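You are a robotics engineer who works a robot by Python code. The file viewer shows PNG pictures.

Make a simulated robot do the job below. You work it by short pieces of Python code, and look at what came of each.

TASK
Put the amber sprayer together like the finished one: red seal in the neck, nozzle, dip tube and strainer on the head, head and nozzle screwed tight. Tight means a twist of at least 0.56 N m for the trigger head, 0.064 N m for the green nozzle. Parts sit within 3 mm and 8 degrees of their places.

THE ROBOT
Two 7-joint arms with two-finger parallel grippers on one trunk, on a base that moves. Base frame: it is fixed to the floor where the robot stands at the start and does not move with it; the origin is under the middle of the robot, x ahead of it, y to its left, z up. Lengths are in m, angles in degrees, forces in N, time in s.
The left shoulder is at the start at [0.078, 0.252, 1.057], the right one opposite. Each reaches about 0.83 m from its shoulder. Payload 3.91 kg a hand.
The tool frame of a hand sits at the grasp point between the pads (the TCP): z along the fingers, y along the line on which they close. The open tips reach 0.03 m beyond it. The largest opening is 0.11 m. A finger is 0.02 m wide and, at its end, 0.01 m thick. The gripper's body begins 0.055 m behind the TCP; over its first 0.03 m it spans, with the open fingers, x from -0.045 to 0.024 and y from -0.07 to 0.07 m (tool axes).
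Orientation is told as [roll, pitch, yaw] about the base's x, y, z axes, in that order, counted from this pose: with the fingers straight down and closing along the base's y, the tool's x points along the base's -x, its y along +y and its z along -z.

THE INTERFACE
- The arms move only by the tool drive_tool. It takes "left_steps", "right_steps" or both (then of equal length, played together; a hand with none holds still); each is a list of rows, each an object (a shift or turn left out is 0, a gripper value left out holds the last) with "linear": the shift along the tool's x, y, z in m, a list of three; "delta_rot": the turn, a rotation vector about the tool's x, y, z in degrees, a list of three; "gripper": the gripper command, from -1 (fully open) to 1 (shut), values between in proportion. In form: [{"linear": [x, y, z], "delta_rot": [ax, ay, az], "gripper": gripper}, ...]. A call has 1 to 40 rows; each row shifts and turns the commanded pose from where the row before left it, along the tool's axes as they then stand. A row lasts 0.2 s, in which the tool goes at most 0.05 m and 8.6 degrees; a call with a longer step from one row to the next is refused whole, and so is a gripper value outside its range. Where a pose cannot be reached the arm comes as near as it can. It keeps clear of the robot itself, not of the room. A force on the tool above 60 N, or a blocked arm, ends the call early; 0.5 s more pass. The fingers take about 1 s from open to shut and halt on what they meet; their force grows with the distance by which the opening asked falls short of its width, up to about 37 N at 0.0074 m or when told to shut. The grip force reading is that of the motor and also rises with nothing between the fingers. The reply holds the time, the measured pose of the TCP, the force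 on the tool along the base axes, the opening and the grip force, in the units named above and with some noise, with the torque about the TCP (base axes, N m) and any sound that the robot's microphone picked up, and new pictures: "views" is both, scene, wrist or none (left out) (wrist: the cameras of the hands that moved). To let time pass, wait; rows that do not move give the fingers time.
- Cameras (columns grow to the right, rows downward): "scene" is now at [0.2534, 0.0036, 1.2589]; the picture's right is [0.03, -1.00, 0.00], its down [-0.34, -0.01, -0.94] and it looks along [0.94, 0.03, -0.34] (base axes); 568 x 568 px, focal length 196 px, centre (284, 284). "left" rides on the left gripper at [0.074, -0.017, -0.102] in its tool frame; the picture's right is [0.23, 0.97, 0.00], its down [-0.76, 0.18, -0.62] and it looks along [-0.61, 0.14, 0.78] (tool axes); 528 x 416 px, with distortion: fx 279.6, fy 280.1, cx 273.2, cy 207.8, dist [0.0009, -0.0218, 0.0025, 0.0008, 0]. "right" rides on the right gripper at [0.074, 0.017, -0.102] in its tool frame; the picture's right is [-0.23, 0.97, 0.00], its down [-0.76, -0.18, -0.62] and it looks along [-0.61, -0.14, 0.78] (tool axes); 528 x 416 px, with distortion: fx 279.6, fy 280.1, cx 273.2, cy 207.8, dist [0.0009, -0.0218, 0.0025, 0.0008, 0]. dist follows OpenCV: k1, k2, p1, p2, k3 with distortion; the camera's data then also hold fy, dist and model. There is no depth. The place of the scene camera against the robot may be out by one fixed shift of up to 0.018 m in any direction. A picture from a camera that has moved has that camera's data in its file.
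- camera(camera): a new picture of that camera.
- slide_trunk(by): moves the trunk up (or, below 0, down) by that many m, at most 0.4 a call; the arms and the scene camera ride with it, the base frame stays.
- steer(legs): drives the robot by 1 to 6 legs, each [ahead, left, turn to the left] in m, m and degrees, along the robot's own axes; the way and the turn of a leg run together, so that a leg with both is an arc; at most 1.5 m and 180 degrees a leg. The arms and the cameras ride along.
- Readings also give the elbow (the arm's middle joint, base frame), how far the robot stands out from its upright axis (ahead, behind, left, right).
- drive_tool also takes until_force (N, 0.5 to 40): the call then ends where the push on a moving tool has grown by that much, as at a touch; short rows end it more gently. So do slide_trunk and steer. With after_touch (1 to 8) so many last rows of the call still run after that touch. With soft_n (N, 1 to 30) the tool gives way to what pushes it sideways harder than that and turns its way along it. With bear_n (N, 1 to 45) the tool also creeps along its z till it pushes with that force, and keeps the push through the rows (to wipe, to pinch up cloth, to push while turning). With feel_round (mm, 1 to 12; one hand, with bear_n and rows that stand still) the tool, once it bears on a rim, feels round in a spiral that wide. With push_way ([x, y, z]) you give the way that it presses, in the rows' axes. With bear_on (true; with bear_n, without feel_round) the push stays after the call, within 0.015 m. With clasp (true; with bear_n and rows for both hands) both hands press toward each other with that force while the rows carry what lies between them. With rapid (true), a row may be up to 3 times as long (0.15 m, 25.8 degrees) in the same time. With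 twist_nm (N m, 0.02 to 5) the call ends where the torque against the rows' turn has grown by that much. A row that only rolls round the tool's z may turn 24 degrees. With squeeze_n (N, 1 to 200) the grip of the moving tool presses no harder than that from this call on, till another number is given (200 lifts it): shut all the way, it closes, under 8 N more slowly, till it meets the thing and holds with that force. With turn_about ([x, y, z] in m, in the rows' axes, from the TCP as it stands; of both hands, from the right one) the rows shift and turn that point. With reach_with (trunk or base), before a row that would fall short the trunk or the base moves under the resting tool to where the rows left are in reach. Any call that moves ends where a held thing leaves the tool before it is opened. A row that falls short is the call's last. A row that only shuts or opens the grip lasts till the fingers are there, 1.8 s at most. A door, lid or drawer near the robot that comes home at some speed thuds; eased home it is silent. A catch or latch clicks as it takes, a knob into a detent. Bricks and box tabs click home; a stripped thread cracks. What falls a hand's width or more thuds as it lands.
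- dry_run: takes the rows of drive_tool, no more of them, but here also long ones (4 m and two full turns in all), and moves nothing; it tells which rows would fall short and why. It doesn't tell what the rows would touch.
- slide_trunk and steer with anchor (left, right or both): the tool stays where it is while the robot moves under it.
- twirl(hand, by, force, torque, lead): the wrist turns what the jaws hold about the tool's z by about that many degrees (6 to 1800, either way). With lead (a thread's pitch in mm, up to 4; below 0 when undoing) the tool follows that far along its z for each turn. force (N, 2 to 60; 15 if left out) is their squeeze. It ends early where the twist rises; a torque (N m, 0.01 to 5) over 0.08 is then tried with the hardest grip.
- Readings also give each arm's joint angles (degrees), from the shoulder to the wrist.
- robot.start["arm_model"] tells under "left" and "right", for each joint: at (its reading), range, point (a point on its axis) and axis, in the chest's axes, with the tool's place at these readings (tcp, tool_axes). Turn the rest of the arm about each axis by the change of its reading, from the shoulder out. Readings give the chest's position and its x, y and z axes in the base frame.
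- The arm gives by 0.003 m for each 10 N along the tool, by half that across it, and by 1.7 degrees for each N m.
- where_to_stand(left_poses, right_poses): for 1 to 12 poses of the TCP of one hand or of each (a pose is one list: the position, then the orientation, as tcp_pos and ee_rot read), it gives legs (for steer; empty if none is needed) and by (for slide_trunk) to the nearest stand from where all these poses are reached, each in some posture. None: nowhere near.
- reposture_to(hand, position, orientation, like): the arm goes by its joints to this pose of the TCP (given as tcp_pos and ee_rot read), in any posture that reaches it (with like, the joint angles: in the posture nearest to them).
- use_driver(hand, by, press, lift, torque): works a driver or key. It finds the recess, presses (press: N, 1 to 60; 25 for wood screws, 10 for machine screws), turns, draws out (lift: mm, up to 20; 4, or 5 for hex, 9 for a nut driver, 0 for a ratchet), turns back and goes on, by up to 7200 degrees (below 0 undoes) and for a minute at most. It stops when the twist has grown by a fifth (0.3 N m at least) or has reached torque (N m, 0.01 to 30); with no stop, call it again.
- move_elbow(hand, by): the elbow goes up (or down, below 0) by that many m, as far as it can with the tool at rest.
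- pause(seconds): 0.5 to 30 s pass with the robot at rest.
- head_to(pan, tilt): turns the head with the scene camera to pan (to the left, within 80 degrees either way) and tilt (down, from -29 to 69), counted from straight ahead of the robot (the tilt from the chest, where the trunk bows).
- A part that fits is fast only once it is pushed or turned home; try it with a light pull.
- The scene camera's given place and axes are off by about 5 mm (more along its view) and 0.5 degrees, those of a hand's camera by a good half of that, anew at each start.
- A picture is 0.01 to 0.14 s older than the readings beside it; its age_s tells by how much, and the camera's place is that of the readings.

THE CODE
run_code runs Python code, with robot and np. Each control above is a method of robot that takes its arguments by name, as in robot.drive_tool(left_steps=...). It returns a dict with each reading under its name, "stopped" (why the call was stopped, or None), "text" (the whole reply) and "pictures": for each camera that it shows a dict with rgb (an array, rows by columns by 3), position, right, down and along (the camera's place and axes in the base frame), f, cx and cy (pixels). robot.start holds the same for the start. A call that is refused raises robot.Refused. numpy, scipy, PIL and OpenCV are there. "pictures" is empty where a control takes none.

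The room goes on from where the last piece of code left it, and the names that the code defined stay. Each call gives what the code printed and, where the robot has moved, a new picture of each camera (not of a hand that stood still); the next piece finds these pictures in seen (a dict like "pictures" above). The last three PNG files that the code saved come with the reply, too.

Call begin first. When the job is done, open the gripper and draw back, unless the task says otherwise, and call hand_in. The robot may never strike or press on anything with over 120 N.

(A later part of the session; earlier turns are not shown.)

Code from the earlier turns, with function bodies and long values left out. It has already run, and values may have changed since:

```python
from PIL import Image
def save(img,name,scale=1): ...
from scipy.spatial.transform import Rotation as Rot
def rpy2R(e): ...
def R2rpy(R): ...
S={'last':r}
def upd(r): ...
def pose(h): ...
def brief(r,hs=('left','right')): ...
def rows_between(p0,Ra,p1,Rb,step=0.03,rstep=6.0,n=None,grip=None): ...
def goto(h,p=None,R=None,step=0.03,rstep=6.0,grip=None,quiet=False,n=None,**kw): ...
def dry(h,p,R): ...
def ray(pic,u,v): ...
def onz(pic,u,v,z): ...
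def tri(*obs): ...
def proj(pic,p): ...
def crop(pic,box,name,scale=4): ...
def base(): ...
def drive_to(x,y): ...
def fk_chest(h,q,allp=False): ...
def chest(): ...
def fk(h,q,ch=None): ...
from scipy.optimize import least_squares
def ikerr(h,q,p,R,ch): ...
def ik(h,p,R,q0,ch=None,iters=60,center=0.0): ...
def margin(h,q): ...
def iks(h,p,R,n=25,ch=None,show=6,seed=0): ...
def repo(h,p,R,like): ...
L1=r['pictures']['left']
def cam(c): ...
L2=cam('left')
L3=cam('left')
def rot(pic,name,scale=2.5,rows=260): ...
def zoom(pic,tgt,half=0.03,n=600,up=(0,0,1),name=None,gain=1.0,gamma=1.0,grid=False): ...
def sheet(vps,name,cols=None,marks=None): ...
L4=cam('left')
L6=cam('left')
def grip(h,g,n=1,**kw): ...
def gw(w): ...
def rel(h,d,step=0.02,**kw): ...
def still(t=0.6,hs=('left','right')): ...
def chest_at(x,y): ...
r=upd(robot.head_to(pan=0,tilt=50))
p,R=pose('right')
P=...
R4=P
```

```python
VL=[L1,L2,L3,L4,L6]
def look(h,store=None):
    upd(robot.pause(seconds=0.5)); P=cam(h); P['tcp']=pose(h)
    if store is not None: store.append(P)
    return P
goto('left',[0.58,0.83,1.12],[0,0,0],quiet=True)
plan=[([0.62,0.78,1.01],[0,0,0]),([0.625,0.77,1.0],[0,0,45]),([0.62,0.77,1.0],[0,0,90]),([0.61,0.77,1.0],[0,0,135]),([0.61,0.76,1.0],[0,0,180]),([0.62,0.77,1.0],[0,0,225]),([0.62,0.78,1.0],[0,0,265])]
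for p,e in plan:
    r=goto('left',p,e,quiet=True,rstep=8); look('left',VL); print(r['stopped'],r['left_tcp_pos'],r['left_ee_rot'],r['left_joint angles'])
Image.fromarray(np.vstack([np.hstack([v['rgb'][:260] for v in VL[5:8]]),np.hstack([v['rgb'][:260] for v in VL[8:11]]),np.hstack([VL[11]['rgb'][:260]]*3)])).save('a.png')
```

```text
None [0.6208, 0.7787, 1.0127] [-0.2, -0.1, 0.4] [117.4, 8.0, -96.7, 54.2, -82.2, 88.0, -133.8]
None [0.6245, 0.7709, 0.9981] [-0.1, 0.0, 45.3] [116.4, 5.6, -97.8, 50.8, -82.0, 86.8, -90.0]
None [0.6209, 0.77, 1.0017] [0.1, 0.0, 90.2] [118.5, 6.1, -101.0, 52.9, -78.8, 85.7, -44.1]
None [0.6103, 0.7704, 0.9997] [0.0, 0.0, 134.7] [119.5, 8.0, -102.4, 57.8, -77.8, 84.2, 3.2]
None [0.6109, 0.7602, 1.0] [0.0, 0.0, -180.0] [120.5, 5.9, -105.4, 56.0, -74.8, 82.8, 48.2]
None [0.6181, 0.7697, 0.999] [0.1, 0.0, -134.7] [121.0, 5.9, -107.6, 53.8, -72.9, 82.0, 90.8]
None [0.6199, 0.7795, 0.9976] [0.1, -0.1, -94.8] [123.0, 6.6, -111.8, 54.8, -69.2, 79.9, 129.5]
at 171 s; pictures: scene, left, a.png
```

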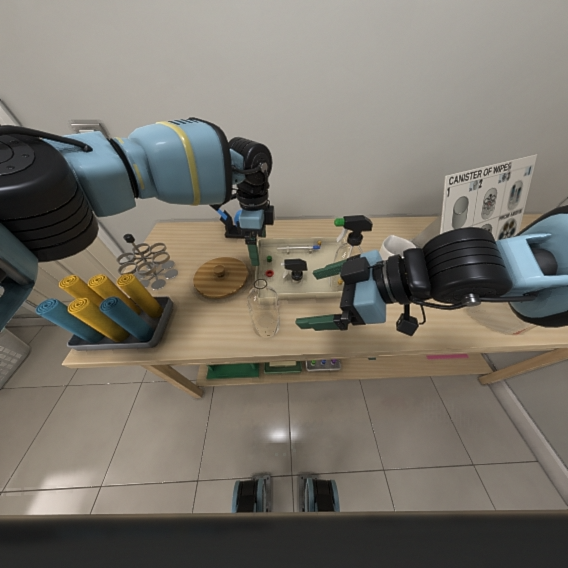

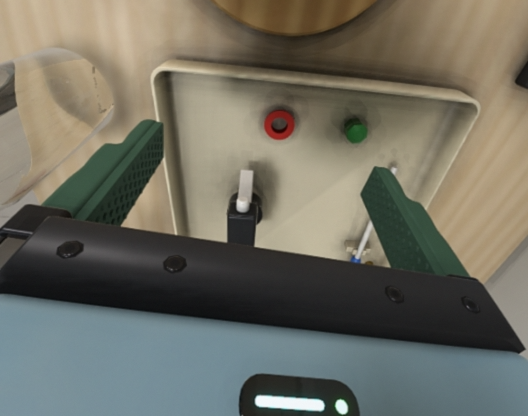

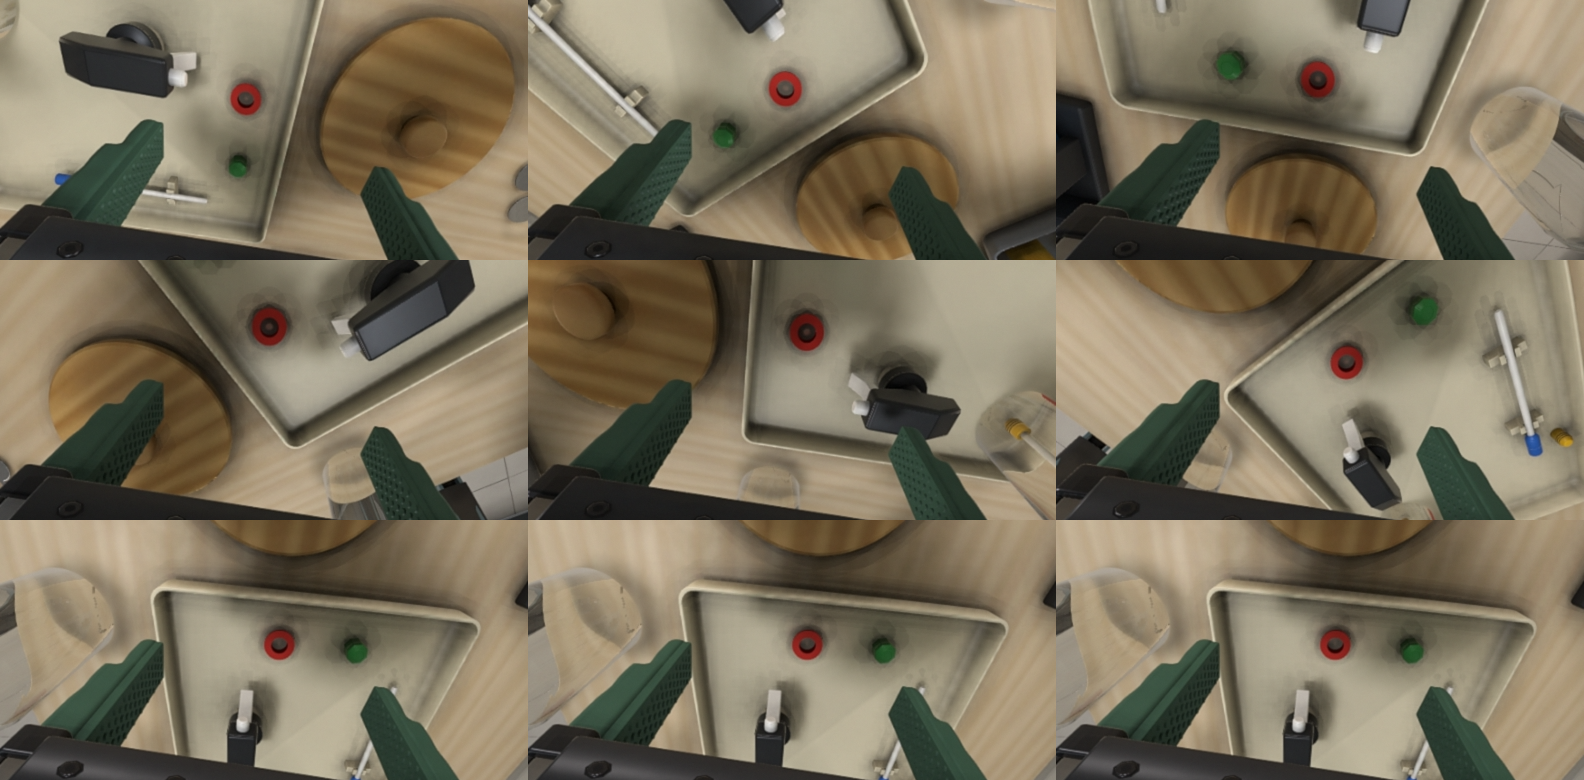

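```python
plan=[([0.60,0.78,1.15],[0,0,225]),([0.60,0.80,1.15],[0,0,160]),([0.62,0.80,1.13],[0,0,90]),([0.63,0.775,0.95],[0,0,90]),([0.635,0.79,0.95],[0,0,20]),([0.64,0.80,0.93],[0,0,0])]
for p,e in plan:
    r=goto('left',p,e,quiet=True,rstep=8); look('left',VL); print(r['stopped'],r['left_tcp_pos'],r['left_ee_rot'])
from scipy import ndimage as ndi
from scipy.spatial import ConvexHull
def chroma(rgb,kind):
    a=np.asarray(rgb).astype(float)+4;s=a.sum(2)
    if kind=='red': return (a[...,0]-a[...,1])/s
    if kind=='green': return (a[...,1]-np.maximum(a[...,0],a[...,2]))/s
    if kind=='yellow': return (a[...,0]-a[...,2])/s
    if kind=='blue': return (a[...,2]-a[...,0])/s
TH={'red':0.2,'green':0.10,'yellow':0.3,'blue':0.15}
def blob(pic,p,kind,rad=0.022,n=200):
    v=zoom(pic,p,rad,n,up=(0.01,0.02,1)); m=chroma(v['rgb'],kind)>TH[kind]
    m=ndi.binary_fill_holes(m);lab,k=ndi.label(m)
    if k==0: return None
    sz=ndi.sum(m,lab,range(1,k+1));m=lab==(1+np.argmax(sz))
    if m[0].any() or m[-1].any() or m[:,0].any() or m[:,-1].any() or (v['rgb'].sum(2)==0).mean()>0.1: return None
    ys,xs=np.nonzero(m); v['mask']=m; v['c']=(xs.mean(),ys.mean()); return v
def rings(prof,n=32):
    a=np.linspace(0,2*np.pi,n,endpoint=False)
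    return np.vstack([np.c_[r*np.cos(a),r*np.sin(a),np.full(n,z)] for r,z in prof])
MODEL={'red':rings([(0.00925,0),(0.0135,0.007),(0.0135,0.0095)]),'green':rings([(0.0088,0),(0.0088,0.016),(0.0045,0.021)]),'yellow':rings([(0.006,0),(0.006,0.016),(0.0035,0.021)])}
def polyc(P):
    P=P[ConvexHull(P).vertices];x,y=P.T;x1,y1=np.roll(x,-1),np.roll(y,-1);c=x*y1-x1*y;A=c.sum()/2
    return np.array([((x+x1)*c).sum(),((y+y1)*c).sum()])/(6*A)
def projn(v,P):
    q=P-v['position'];z=q@v['along'];return np.c_[v['cx']+v['f']*(q@v['right'])/z,v['cy']+v['f']*(q@v['down'])/z]
def fixpic(v,src,d):
    # d: 6-vector in the source camera's axes
    Cm=np.c_[src['right'],src['down'],src['along']]
    U,_,Vt=np.linalg.svd(Cm);Cm=U@Vt
    Rw=Cm@Rot.from_rotvec(d[3:]).as_matrix()@Cm.T
    w=dict(v);w['position']=np.array(v['position'])+Cm@d[:3]
    for k in('right','down','along'): w[k]=Rw@np.array(v[k])
    return w
def collect(views,P):
    obs=[]
    for i,pic in enumerate(views):
        for k,p in P.items():
            u,w=proj(pic,p+[0,0,0.008])
            if not(12<u<516 and 12<w<235) or (p-pic['position'])@pic['along']<0: continue
            v=blob(pic,p+[0,0,0.008],k)
            if v is None: continue
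            A=ConvexHull(projn(v,MODEL[k]+p)).volume
            ratio=v['mask'].sum()/A
            if 0.8<ratio<1.25: obs.append((i,k,v,pic))
    return obs
PP={'red':np.array([0.6297,0.7564,0.851]),'green':np.array([0.698,0.76,0.851]),'yellow':np.array([0.781,0.575,0.851])}
obsL=collect(VL,PP); print(len(obsL),[(o[0],o[1][0]) for o in obsL])
def resL(x,obs=obsL):
    d=x[:6];P={'red':x[6:9],'green':x[9:12],'yellow':x[12:15]};out=[]
    for i,k,v,src in obs:
        w=fixpic(v,src,d);out+=list((polyc(projn(w,MODEL[k]+P[k]))-v['c'])*v['mmpp'])
    return np.r_[out,d[:3]/0.004*0.4,d[3:]/0.006*0.4]
x0=np.r_[np.zeros(6),PP['red'],PP['green'],PP['yellow']]
s=least_squares(resL,x0,x_scale=0.001,loss='soft_l1',f_scale=0.5);print(s.x[:3]*1000,np.degrees(s.x[3:6]),s.x[6:].reshape(3,3));print(np.round(resL(s.x)[:-6].reshape(-1,2),1).tolist())
print(np.sqrt(np.diag(np.linalg.inv(s.jac.T@s.jac)))*0.4*1000)
```

```text
None [0.6008, 0.7789, 1.1531] [0.0, -0.1, -134.9]
None [0.5997, 0.8019, 1.1496] [0.0, 0.0, 159.6]
None [0.6213, 0.8002, 1.1294] [0.2, -0.2, 89.9]
None [0.6301, 0.7719, 0.9522] [-0.3, -0.1, 90.0]
None [0.635, 0.79, 0.9512] [0.0, 0.1, 19.7]
None [0.6406, 0.7998, 0.9303] [-0.1, 0.2, 0.0]
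29 [(0, 'r'), (0, 'g'), (1, 'r'), (1, 'g'), (2, 'r'), (3, 'r'), (4, 'g'), (5, 'r'), (5, 'g'), (6, 'r'), (6, 'g'), (7, 'r'), (7, 'g'), (8, 'r'), (9, 'r'), (10, 'r'), (10, 'g'), (11, 'r'), (11, 'g'), (12, 'r'), (12, 'g'), (13, 'r'), (14, 'r'), (15, 'r'), (15, 'g'), (16, 'r'), (16, 'g'), (17, 'r'), (17, 'g')]
[ 1.3923  1.9093 -0.2253] [-0.043   0.0661  0.3312] [[0.6304 0.7585 0.8543]
 [0.6999 0.7623 0.8547]
 [0.781  0.575  0.851 ]]
[[-0.1, -0.5], [-0.1, -0.1], [-0.2, 0.6], [-0.1, 0.3], [0.3, -0.0], [0.0, 0.2], [-0.1, -0.6], [0.1, -0.5], [0.1, -0.8], [0.4, -0.0], [0.6, 0.0], [-0.6, 0.1], [0.1, 0.9], [0.6, -0.8], [0.5, 0.1], [0.5, -1.6], [0.8, 0.1], [-0.6, 0.3], [-1.0, 0.2], [0.3, -0.4], [0.3, 0.3], [-0.7, 0.7], [-0.3, 0.7], [0.0, 0.1], [0.4, 0.0], [-0.3, 0.3], [-0.0, 0.4], [-0.3, -0.2], [-0.2, -0.6]]
Traceback (most recent call last):
  File "code41", line 59, in <module>
    print(np.sqrt(np.diag(np.linalg.inv(s.jac.T@s.jac)))*0.4*1000)
                          ~~~~~~~~~~~~~^^^^^^^^^^^^^^^
numpy.linalg.LinAlgError: Singular matrix
at 185 s; pictures: scene, left
```

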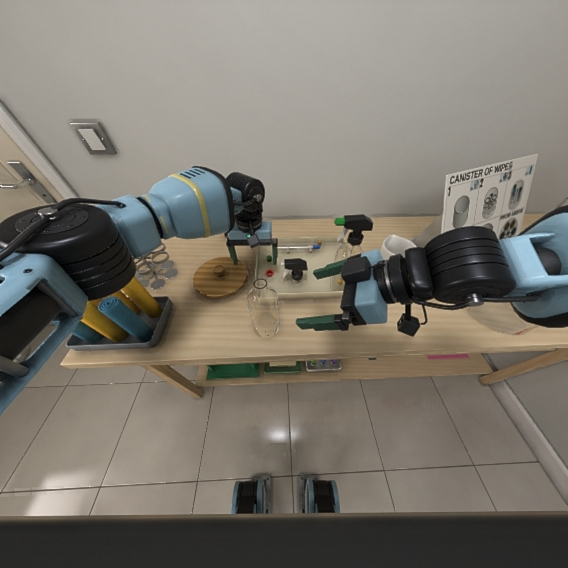

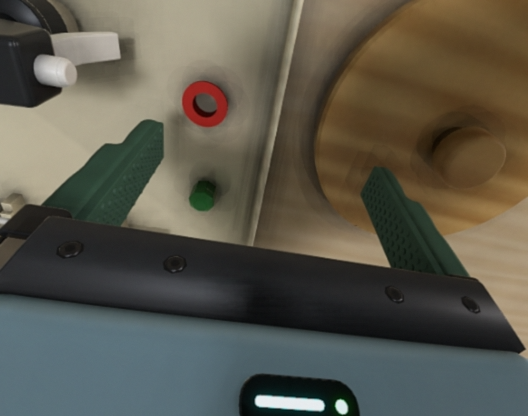

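```python
CAL={'left':s.x[:6].copy(),'right':np.zeros(6),'scene':np.zeros(6)}
seal0=s.x[6:9].copy();noz0=s.x[9:12].copy()
def cal(pic,c): 
    w=fixpic(pic,pic,CAL[c]); w['raw']=pic; return w
def cam(c): return cal(robot.camera(camera=c)['pictures'][c],c)
VLc=[cal(v,'left') for v in VL]
tg=[0.602,0.685,0.925]
vs=[zoom(VLc[i],tg,0.06,600,up=u) for i,u in((2,(0,0,1)),(5,(1,0,0)),(9,(0,0,1)),(11,(0,0,1)))]
sheet(vs,'a.png',2); HV=vs
```

```text
at 185 s; pictures: a.png
```

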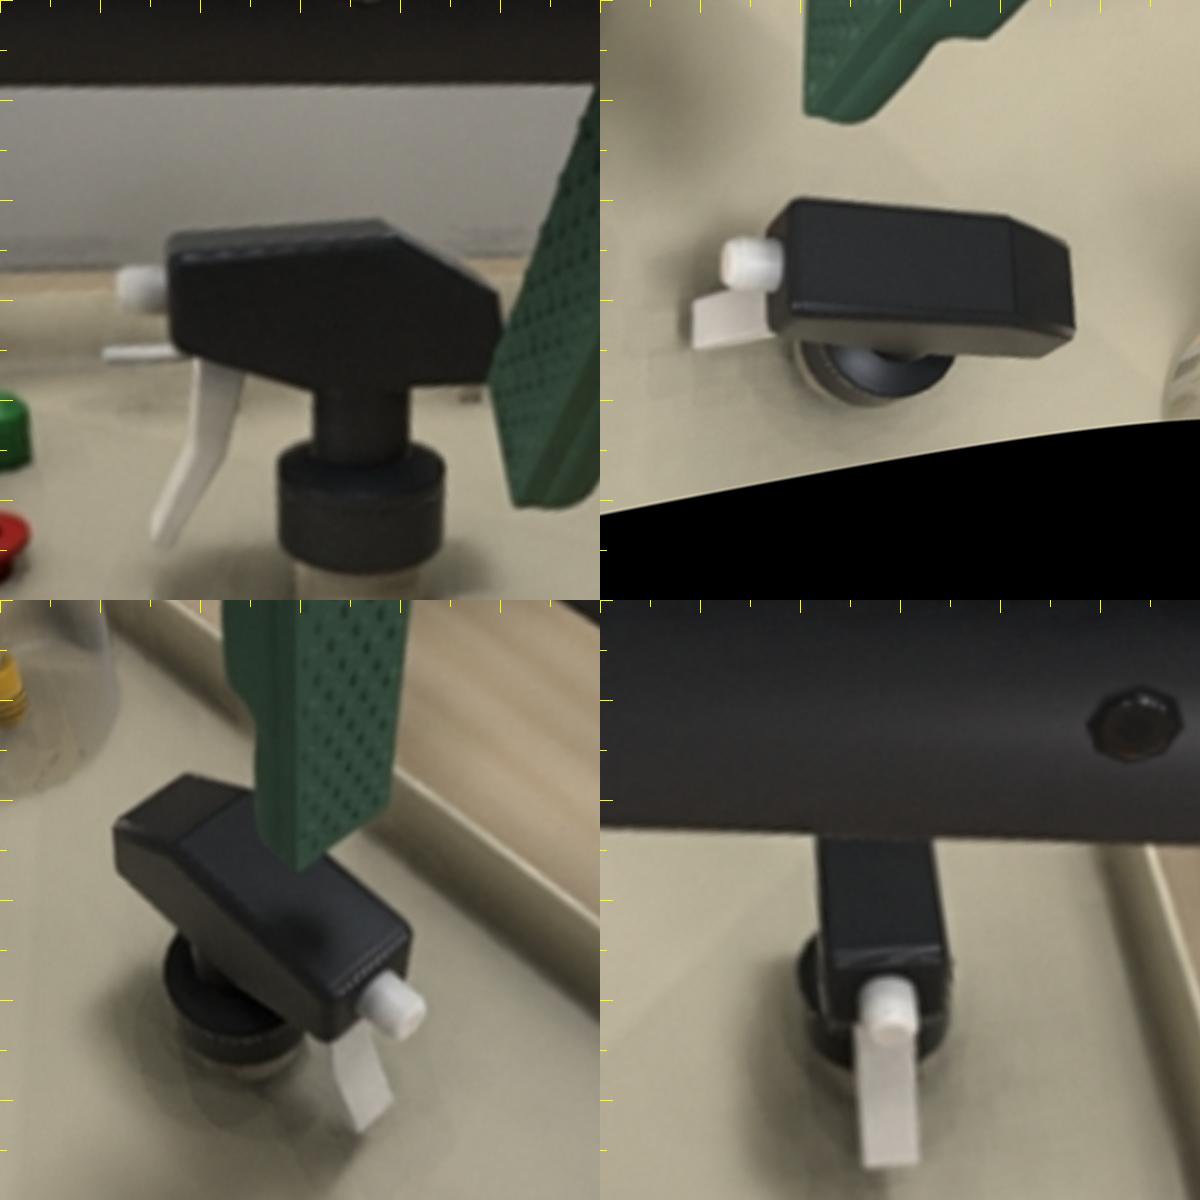

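```python
a,b,c_,d=HV
print('spigot tip',tri((a,118,288),(b,124,264),(c_,413,420),(d,290,433)))
print('top front -x corner',tri((a,171,255),(b,186,313),(c_,410,329),(d,343,350)))
print('top front +x corner',tri((a,174,233),(b,194,199),(c_,331,395),(d,235,354)))
print('top ridge -x',tri((a,398,237),(b,416,318)))
print('top ridge +x',tri((a,384,219),(b,408,215),(c_,179,247)))
print('back top -x',tri((a,499,294),(b,474,329),(c_,186,174)))
print('trigger tip',tri((a,162,543),(b,94,326),(c_,375,518),(d,291,565)))
print('collar',tri((a,361,540),(c_,237,410)))
```

```text
spigot tip (array([0.605 , 0.7207, 0.9275]), [0.0003401127377741061, 0.000861783790683151, 0.0006771115790848588, 0.0005180567367301658])
top front -x corner (array([0.5952, 0.7099, 0.936 ]), [0.0002750577744556037, 0.0019774335605005126, 0.0012824021446414067, 0.0011896939850557212])
top front +x corner (array([0.6156, 0.7099, 0.9365]), [0.0001366721605824125, 0.00100970446233631, 0.0008371134241189711, 0.0012608487838663147])
top ridge -x (array([0.5969, 0.6662, 0.9384]), [7.888586464589542e-05, 7.888586464597044e-05])
top ridge +x (array([0.6175, 0.6666, 0.938 ]), [0.0009977709355577934, 0.0007475247213479448, 0.0007139753981295596])
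back top -x (array([0.5993, 0.645 , 0.926 ]), [0.00010562732352699392, 0.00021734191150432004, 0.00025571109658457036])
trigger tip (array([0.6053, 0.7143, 0.872 ]), [0.0004952658792612601, 0.000829666773024376, 0.000297338991066658, 0.0007666861788444086])
collar (array([0.6099, 0.6707, 0.8682]), [1.7095919118920223e-05, 1.709591911873355e-05])
at 185 s; pictures: none, as the robot has not moved
```

```python
def asR(R):
    R=np.array(R,float); return rpy2R(R) if R.shape==(3,) else R
def fine(h,p,R,tol=0.0003,atol=0.2,it=4,verbose=True,**kw):
    R=asR(R);p=np.array(p,float)
    for i in range(it):
        p0,Ra=pose(h);e=np.linalg.norm(p-p0);a=np.degrees(Rot.from_matrix(Ra.T@R).magnitude())
        if e<tol and a<atol: break
        r=goto(h,p,R,quiet=True,step=0.015,**kw)
        if r['stopped'] or 'out of reach' in r['text']: brief(r,(h,)); break
        upd(robot.pause(seconds=0.5))
    if verbose: brief(S['last'],(h,))
goto('left',[0.632,0.775,0.96],[0,0,30],quiet=True,grip=gw(0.044))
goto('left',[seal0[0],seal0[1],0.925],[0,0,65],quiet=True)
fine('left',[seal0[0],seal0[1],0.905],[0,0,65])
P=look('left'); rot(P,'a.png'); print(proj(P,seal0+[0,0,0.0085]))
```

```text
t 192.0 stopped: None
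  left [0.6323, 0.7585, 0.9037] [0.2, -0.1, 64.9] F [-0.4, 0.5, 0.6] M [0.02, 0.0, 0.0] w 0.0436 ff 0.1 q [107.4, 0.4, -99.1, 41.5, -86.5, 80.3, -73.8]
[271.4176 152.0496]
at 192 s; pictures: scene, left, a.png
```

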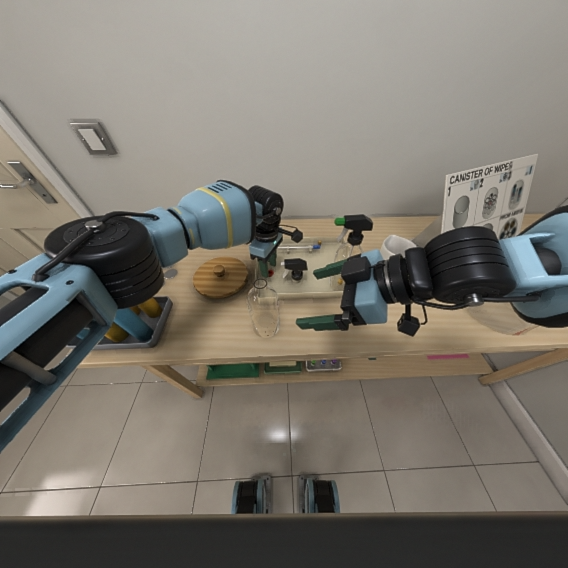

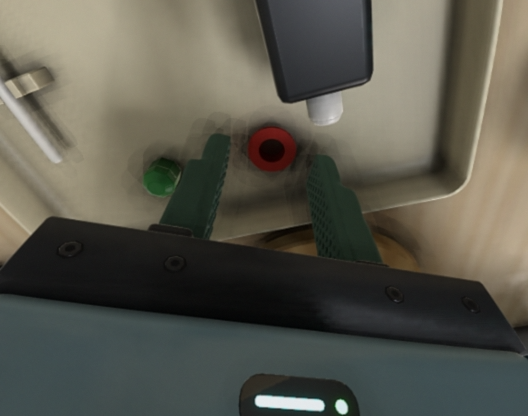

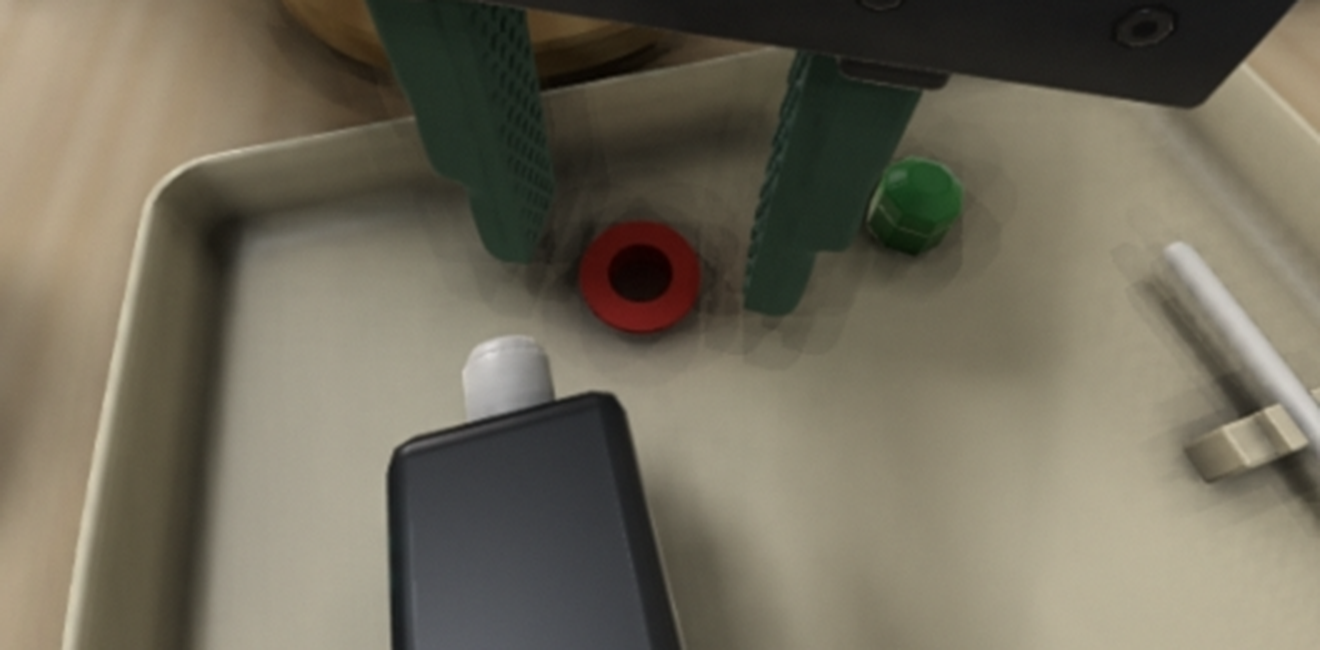

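```python
VL.append(P['raw'])
for d in ([-0.002,0,0],[0,0,0],[0,0,0.001],[0.0005,0,0],[0,0.0005,0],[0,-0.0005,0]):
    a=pose('left')[0]; r=rel('left',d,quiet=True); b=pose('left')[0]; upd(robot.pause(seconds=0.5)); c=pose('left')[0]; upd(robot.pause(seconds=0.5)); print(d,(b-a)*1000,(c-a)*1000,(pose('left')[0]-a)*1000,S['last']['left_ee_rot'],S['last']['chest position'])
P=look('left');VL.append(P['raw'])
PP={'red':seal0,'green':noz0}
obsL=collect(VL,PP)
s=least_squares(resL,x0,x_scale=0.001,loss='soft_l1',f_scale=0.5,args=(obsL,));print(s.x[:3]*1000,np.degrees(s.x[3:6]),s.x[6:].reshape(3,3));print([(o[0],o[1][0],e) for o,e in zip(obsL,np.round(resL(s.x,obsL)[:-6].reshape(-1,2),1).tolist())])
```

```text
[-0.002, 0, 0] [-3.3  0.9  0. ] [-3.   1.2  0.1] [-3.   1.2  0.1] [0.1, -0.1, 64.9] [0.0345, 0.7112, 1.1857]
[0, 0, 0] [ 0.   0.  -0.1] [0. 0. 0.] [0. 0. 0.] [0.2, -0.1, 64.9] [0.0345, 0.7112, 1.1857]
[0, 0, 0.001] [-0.5 -1.9  0.3] [-0.5 -1.8  0.3] [-0.5 -1.8  0.3] [0.1, -0.1, 64.9] [0.0345, 0.7112, 1.1857]
[0.0005, 0, 0] [ 0.7  1.  -0.7] [ 0.7  1.  -0.7] [ 0.7  0.9 -0.6] [0.1, -0.1, 64.9] [0.0345, 0.7112, 1.1857]
[0, 0.0005, 0] [0. 0. 0.] [0.  0.1 0. ] [0.  0.1 0. ] [0.1, -0.1, 64.9] [0.0345, 0.7112, 1.1857]
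[0, -0.0005, 0] [0. 0. 0.] [0. 0. 0.] [0. 0. 0.] [0.1, -0.1, 64.9] [0.0345, 0.7112, 1.1857]
[ 1.3064  1.9323 -0.1924] [-0.0362  0.0711  0.3555] [[0.6304 0.7585 0.8543]
 [0.6999 0.7622 0.8547]
 [0.781  0.575  0.851 ]]
[(0, 'r', [-0.1, -0.5]), (0, 'g', [-0.1, -0.1]), (1, 'r', [-0.3, 0.6]), (1, 'g', [-0.1, 0.3]), (2, 'r', [0.3, -0.1]), (3, 'r', [0.0, 0.2]), (4, 'g', [-0.1, -0.5]), (5, 'r', [0.1, -0.5]), (5, 'g', [0.1, -0.8]), (6, 'r', [0.4, 0.0]), (6, 'g', [0.6, 0.1]), (7, 'r', [-0.6, 0.1]), (7, 'g', [0.1, 1.0]), (8, 'r', [0.6, -0.8]), (9, 'r', [0.5, 0.1]), (10, 'r', [0.5, -1.6]), (10, 'g', [0.7, 0.1]), (11, 'r', [-0.6, 0.2]), (11, 'g', [-1.0, 0.2]), (12, 'r', [0.3, -0.4]), (12, 'g', [0.3, 0.3]), (13, 'r', [-0.6, 0.7]), (14, 'r', [-0.3, 0.6]), (15, 'r', [-0.0, 0.1]), (15, 'g', [0.4, 0.0]), (16, 'r', [-0.3, 0.3]), (16, 'g', [-0.0, 0.4]), (17, 'r', [-0.3, -0.2]), (17, 'g', [-0.2, -0.6]), (18, 'r', [-0.1, -1.2]), (18, 'g', [-0.6, -1.4]), (19, 'r', [0.4, 1.3]), (19, 'g', [0.7, 0.7])]
at 201 s; pictures: scene
```

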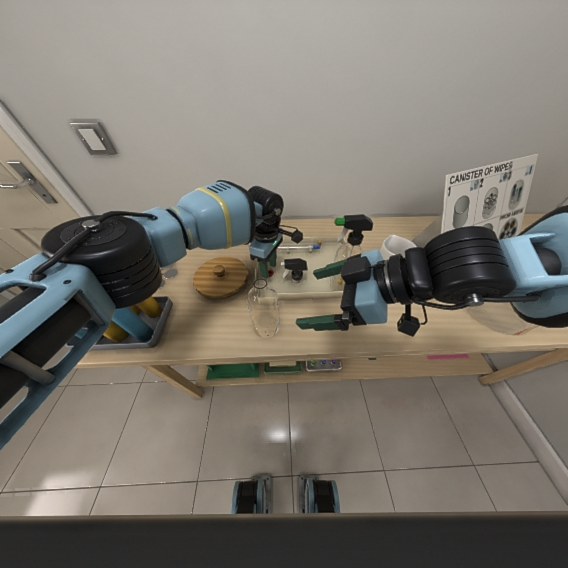

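```python
def fitobj(pic,kind,p0,z=None):
    v=blob(pic,np.array(p0)+[0,0,0.008],kind)
    z=p0[2] if z is None else z
    s=least_squares(lambda x:(polyc(projn(v,MODEL[kind]+[x[0],x[1],z]))-v['c']),np.array(p0[:2]),x_scale=0.001)
    return np.r_[s.x,z]
def intool(P,p):
    t,R=P['tcp'];return R.T@(np.array(p)-t)
print(intool(P,fitobj(P,'red',seal0))*1000)
rel('left',[0,0,-0.026],step=0.002,until_force=2.5)
P=look('left'); brief(S['last'],('left',)); print(intool(P,fitobj(P,'red',seal0))*1000); rot(P,'a.png')
```

```text
[-1.4007 -0.3095 49.3292]
t 204.5 stopped: stopped in row 13 (left hand): the force on the tool changed by as much as was asked; the commanded pose now lies on the row's line, as far along as the tool got
  left [0.6302, 0.7612, 0.8837] [0.1, -0.1, 64.9] F [-1.7, 0.8, 0.1] M [0.03, 0.02, -0.03] w 0.0436 ff 0.0 q [105.6, 0.0, -99.6, 40.5, -87.2, 78.7, -74.2]
  >> left joints allow a turn about the tool's z of: [90.0, -240.0]
  >> stopped in row 13 (left hand): the force on the tool changed by as much as was asked; the commanded pose now lies on the row's line, as far along as the tool got
t 205.0 stopped: None
  left [0.6302, 0.7612, 0.8837] [0.1, -0.1, 64.9] F [-0.2, 1.4, 0.1] M [0.05, -0.03, 0.03] w 0.0437 ff 0.0 q [105.6, 0.0, -99.6, 40.5, -87.2, 78.7, -74.2]
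[ 1.216  -0.5611 29.4241]
at 205 s; pictures: scene, left, a.png
```

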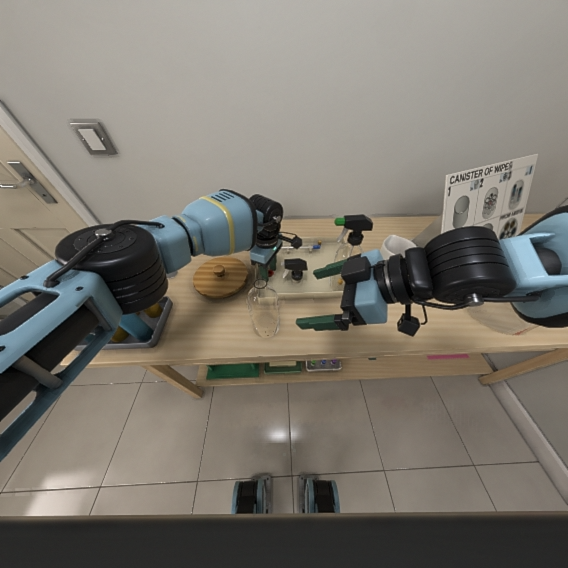

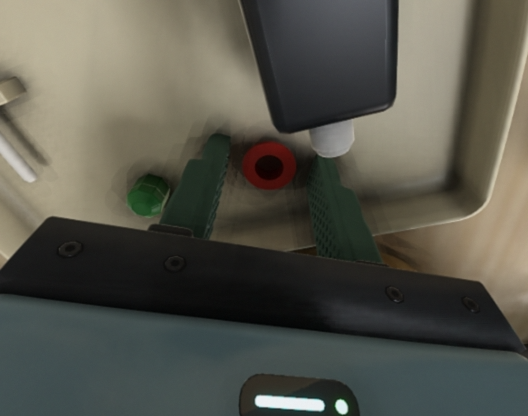

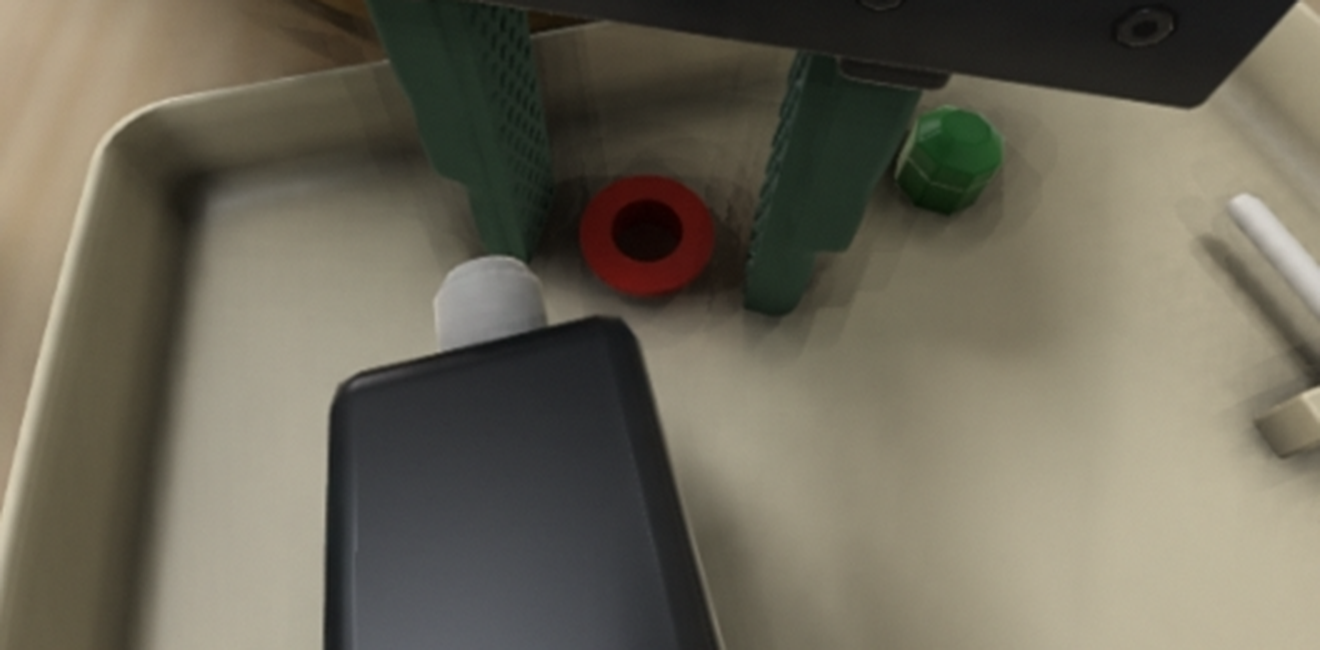

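```python
rel('left',[0,0,0.004],step=0.002)
P=look('left'); brief(S['last'],('left',))
grip('left',1,n=3,squeeze_n=10)
Pg=look('left'); rot(Pg,'a.png')
```

```text
t 205.7 stopped: None
  left [0.6301, 0.7589, 0.8872] [0.1, -0.1, 64.9] F [0.4, 1.0, 0.9] M [0.01, 0.02, 0.01] w 0.0437 ff 0.1 q [106.0, 0.3, -99.5, 41.0, -87.1, 79.0, -74.0]
  >> left joints allow a turn about the tool's z of: [90.0, -240.0]
t 206.2 stopped: None
  left [0.6301, 0.759, 0.8871] [0.1, -0.1, 64.9] F [-0.5, -0.7, -0.4] M [-0.01, 0.0, -0.01] w 0.0437 ff 0.1 q [105.9, 0.3, -99.5, 41.0, -87.1, 79.0, -74.0]
t 208.6 stopped: None
  left [0.6301, 0.7589, 0.887] [0.1, -0.1, 64.9] F [0.6, 0.1, 0.7] M [-0.02, -0.01, 0.01] w 0.0264 ff 9.4 q [105.9, 0.3, -99.5, 41.0, -87.1, 79.0, -74.0]
  >> left joints allow a turn about the tool's z of: [90.0, -240.0]
at 209 s; pictures: scene, left, a.png
```

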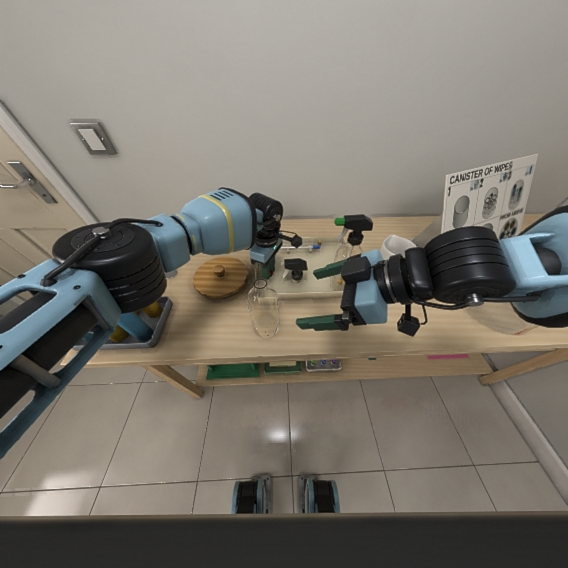

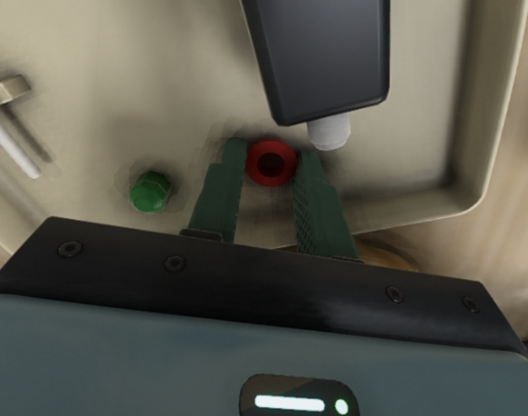

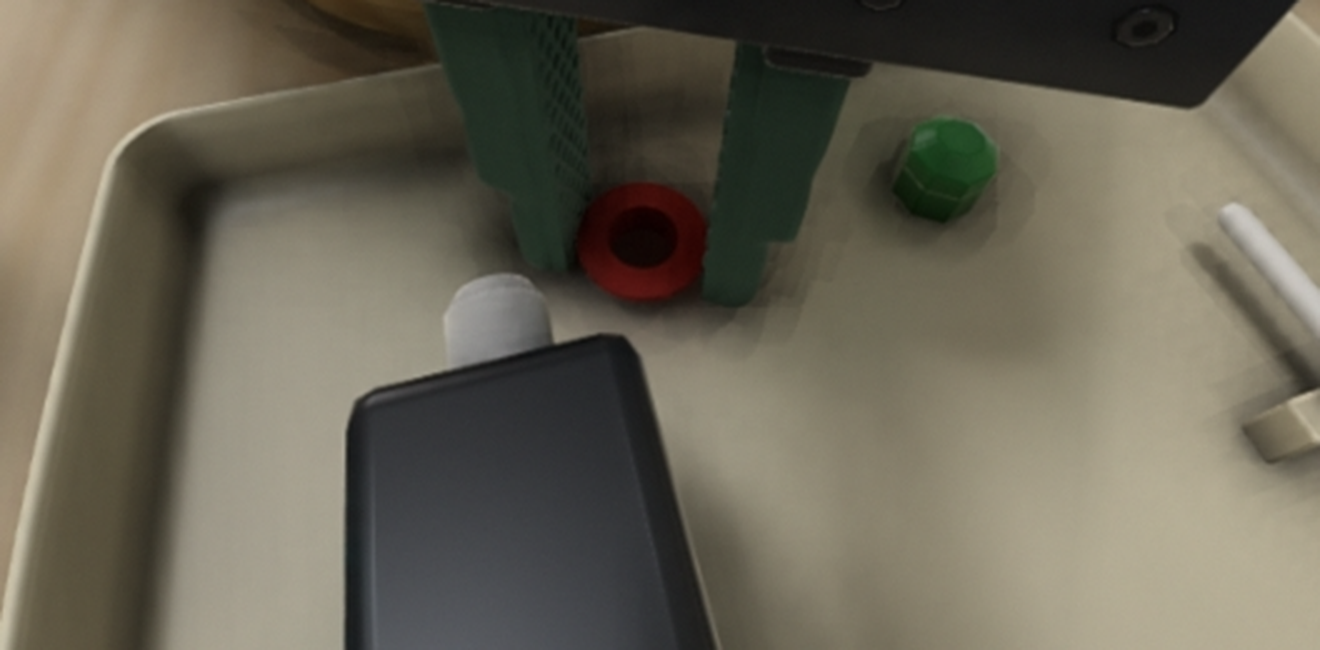

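```python
rel('left',[0,0,0.03],step=0.01,quiet=True)
goto('left',[0.62,0.77,1.11],[0,0,65],quiet=True)
goto('left',[0.447,0.757,1.10],[0,0,65])
P=look('left');Q=cam('right')
pn0=np.array([0.447,0.757,1.026])
v1=zoom(P,pn0,0.04,600);v2=zoom(Q,pn0+[0,0,0.02],0.04,600);sc=cam('scene');v3=zoom(sc,pn0+[0,0,0.02],0.04,600)
sheet([v1,v2,v3],'a.png',marks=[pn0])
```

```text
t 213.6 stopped: None
  left [0.445, 0.7554, 1.1008] [0.0, -0.1, 65.5] F [-0.3, 0.5, 0.6] M [-0.01, -0.02, -0.04] w 0.0264 ff 9.2 q [129.0, 20.6, -89.5, 99.9, -74.2, 93.5, -34.6]
  >> left joints allow a turn about the tool's z of: [140.0, -240.0]
at 214 s; pictures: scene, left, a.png
```

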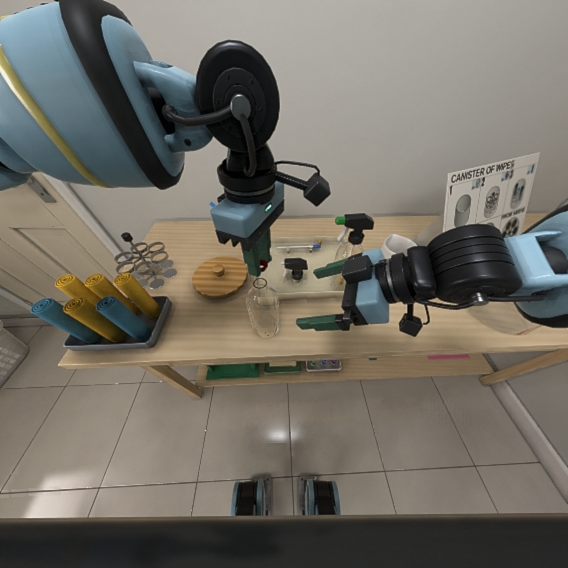

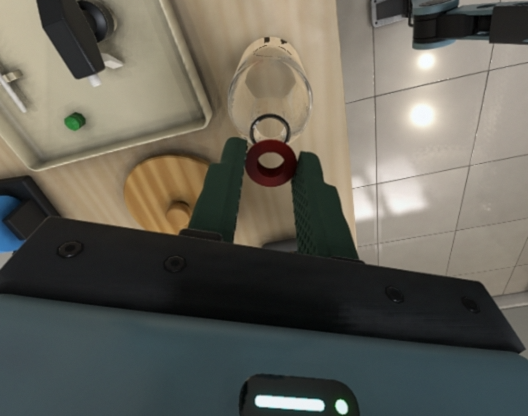

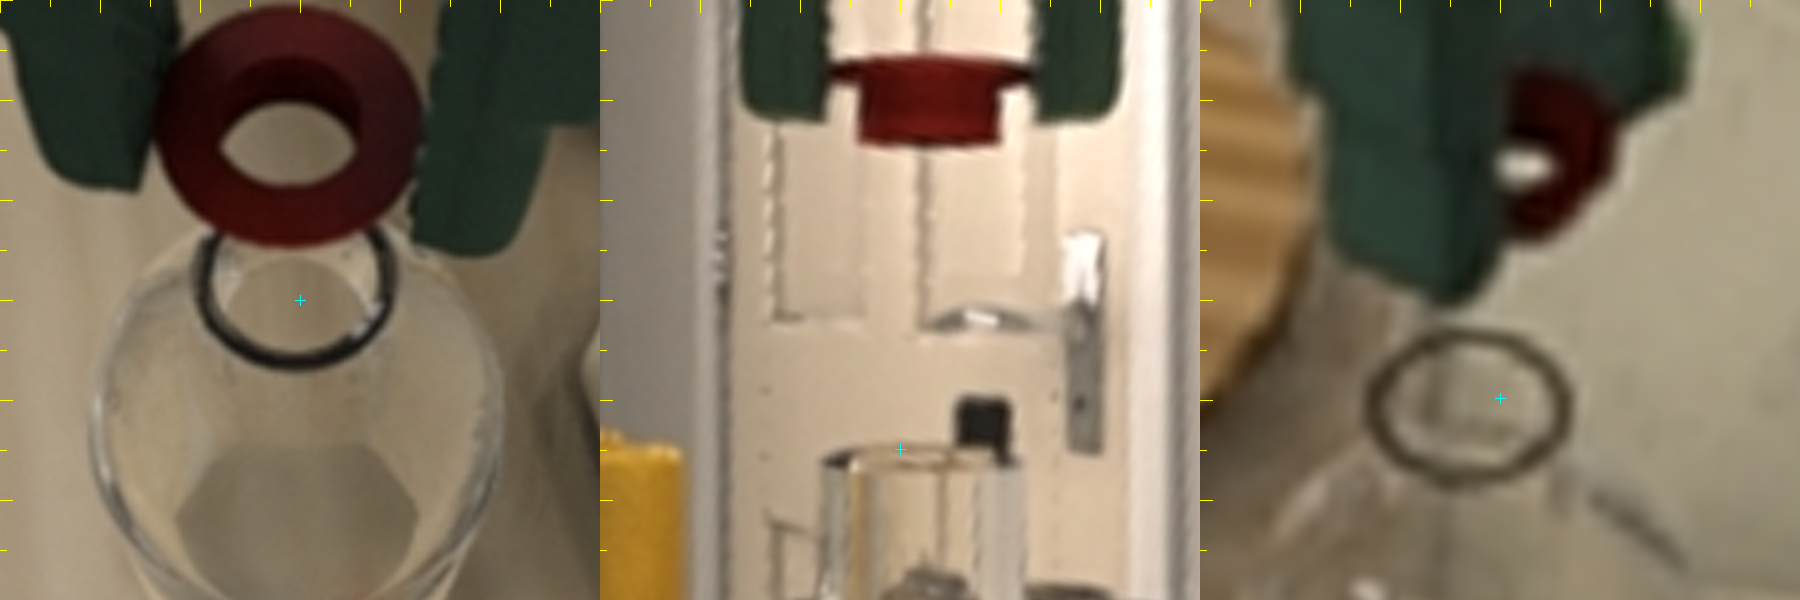

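```python
ps_,e1=tri((v1,290,127),(v2,331,71)); pn_,e2=tri((v1,296,277),(v2,323,458)); print(ps_,e1,pn_,e2,(pn_-ps_)*1000, intool(P,ps_)*1000)
d=pn_-ps_
rel('left',[d[0],d[1],d[2]+0.0095+0.007],step=0.01)
P=look('left');Q=cam('right')
v1=zoom(P,pn_+[0,0,0.008],0.03,600);v2=zoom(Q,pn_+[0,0,0.008],0.03,600);sc=cam('scene');v3=zoom(sc,pn_+[0,0,0.008],0.03,600)
sheet([v1,v2,v3],'a.png',marks=[pn_])
```

```text
[0.4476 0.7538 1.0764] [0.002320572805713704, 0.0023205728057135795] [0.4494 0.7599 1.0247] [0.0021839390666558898, 0.002183939066655873] [  1.7512   6.0585 -51.6987] [ 0.678  -1.4548 24.1097]
t 215.4 stopped: None
  left [0.449, 0.7614, 1.0654] [0.1, 0.0, 65.4] F [0.6, 0.6, -0.7] M [0.04, -0.01, 0.01] w 0.0264 ff 9.8 q [125.7, 21.8, -91.4, 101.8, -77.6, 91.0, -34.5]
  >> left joints allow a turn about the tool's z of: [130.0, -240.0]
at 216 s; pictures: scene, left, a.png
```

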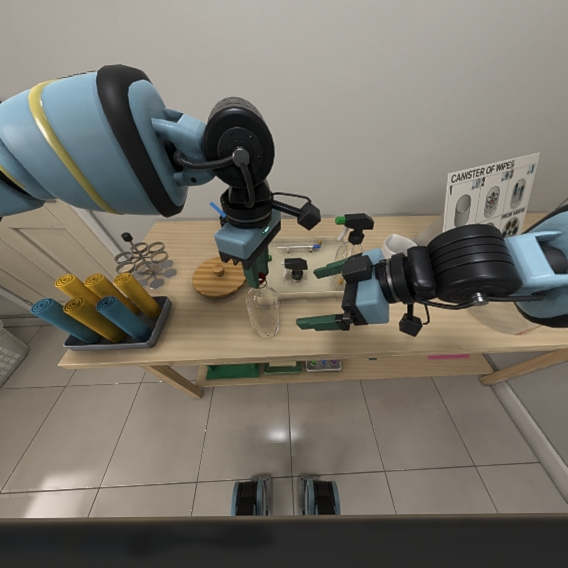

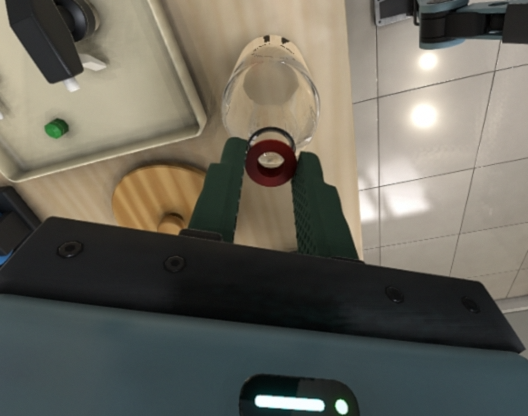

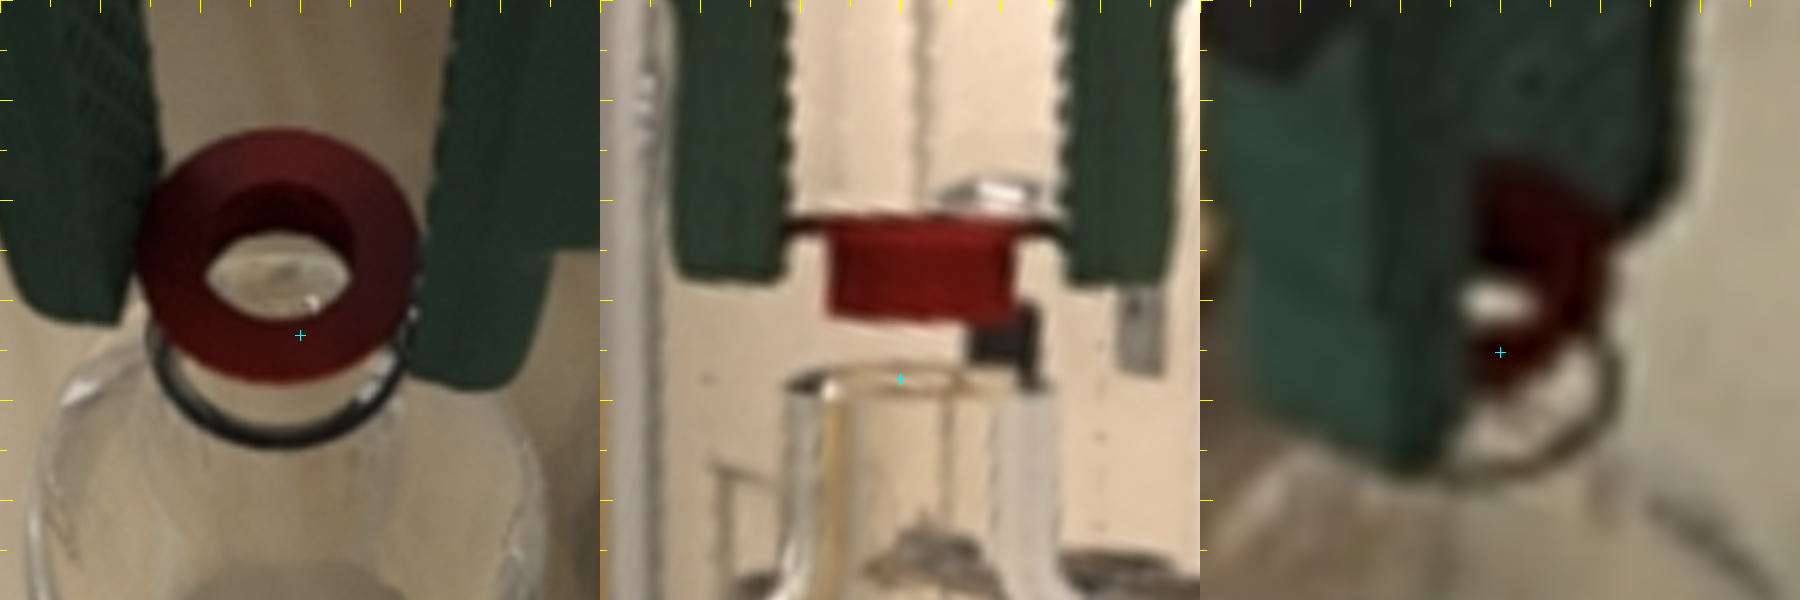

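```python
ps_,e1=tri((v1,278,256),(v2,323,225)); pn_,e2=tri((v1,279,332),(v2,321,383)); print(ps_,pn_,(pn_-ps_)*1000)
d=pn_-ps_
rel('left',[d[0]*0.5,d[1]*0.5,-0.016],step=0.001,until_force=3)
P=look('left');Q=cam('right');brief(S['last'],('left',))
v1=zoom(P,pn_+[0,0,0.004],0.03,600);v2=zoom(Q,pn_+[0,0,0.004],0.03,600)
sheet([v1,v2],'a.png')
```

```text
[0.4495 0.7599 1.0404] [0.4493 0.7598 1.0246] [ -0.1769  -0.0795 -15.8553]
t 219.4 stopped: stopped in row 15 (left hand): the force on the tool changed by as much as was asked; the commanded pose now lies on the row's line, as far along as the tool got
  left [0.4469, 0.7615, 1.0555] [0.0, 0.0, 65.4] F [0.5, -0.5, -0.1] M [-0.02, 0.02, 0.01] w 0.0264 ff 9.6 q [124.7, 21.8, -92.0, 102.2, -78.7, 90.2, -34.3]
  >> left joints allow a turn about the tool's z of: [140.0, -240.0]
  >> stopped in row 15 (left hand): the force on the tool changed by as much as was asked; the commanded pose now lies on the row's line, as far along as the tool got
t 219.9 stopped: None
  left [0.4469, 0.7615, 1.0555] [0.1, 0.0, 65.4] F [0.5, -0.8, 0.4] M [-0.02, 0.03, 0.01] w 0.0264 ff 10.1 q [124.7, 21.8, -92.0, 102.2, -78.6, 90.2, -34.3]
at 220 s; pictures: scene, left, a.png
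```

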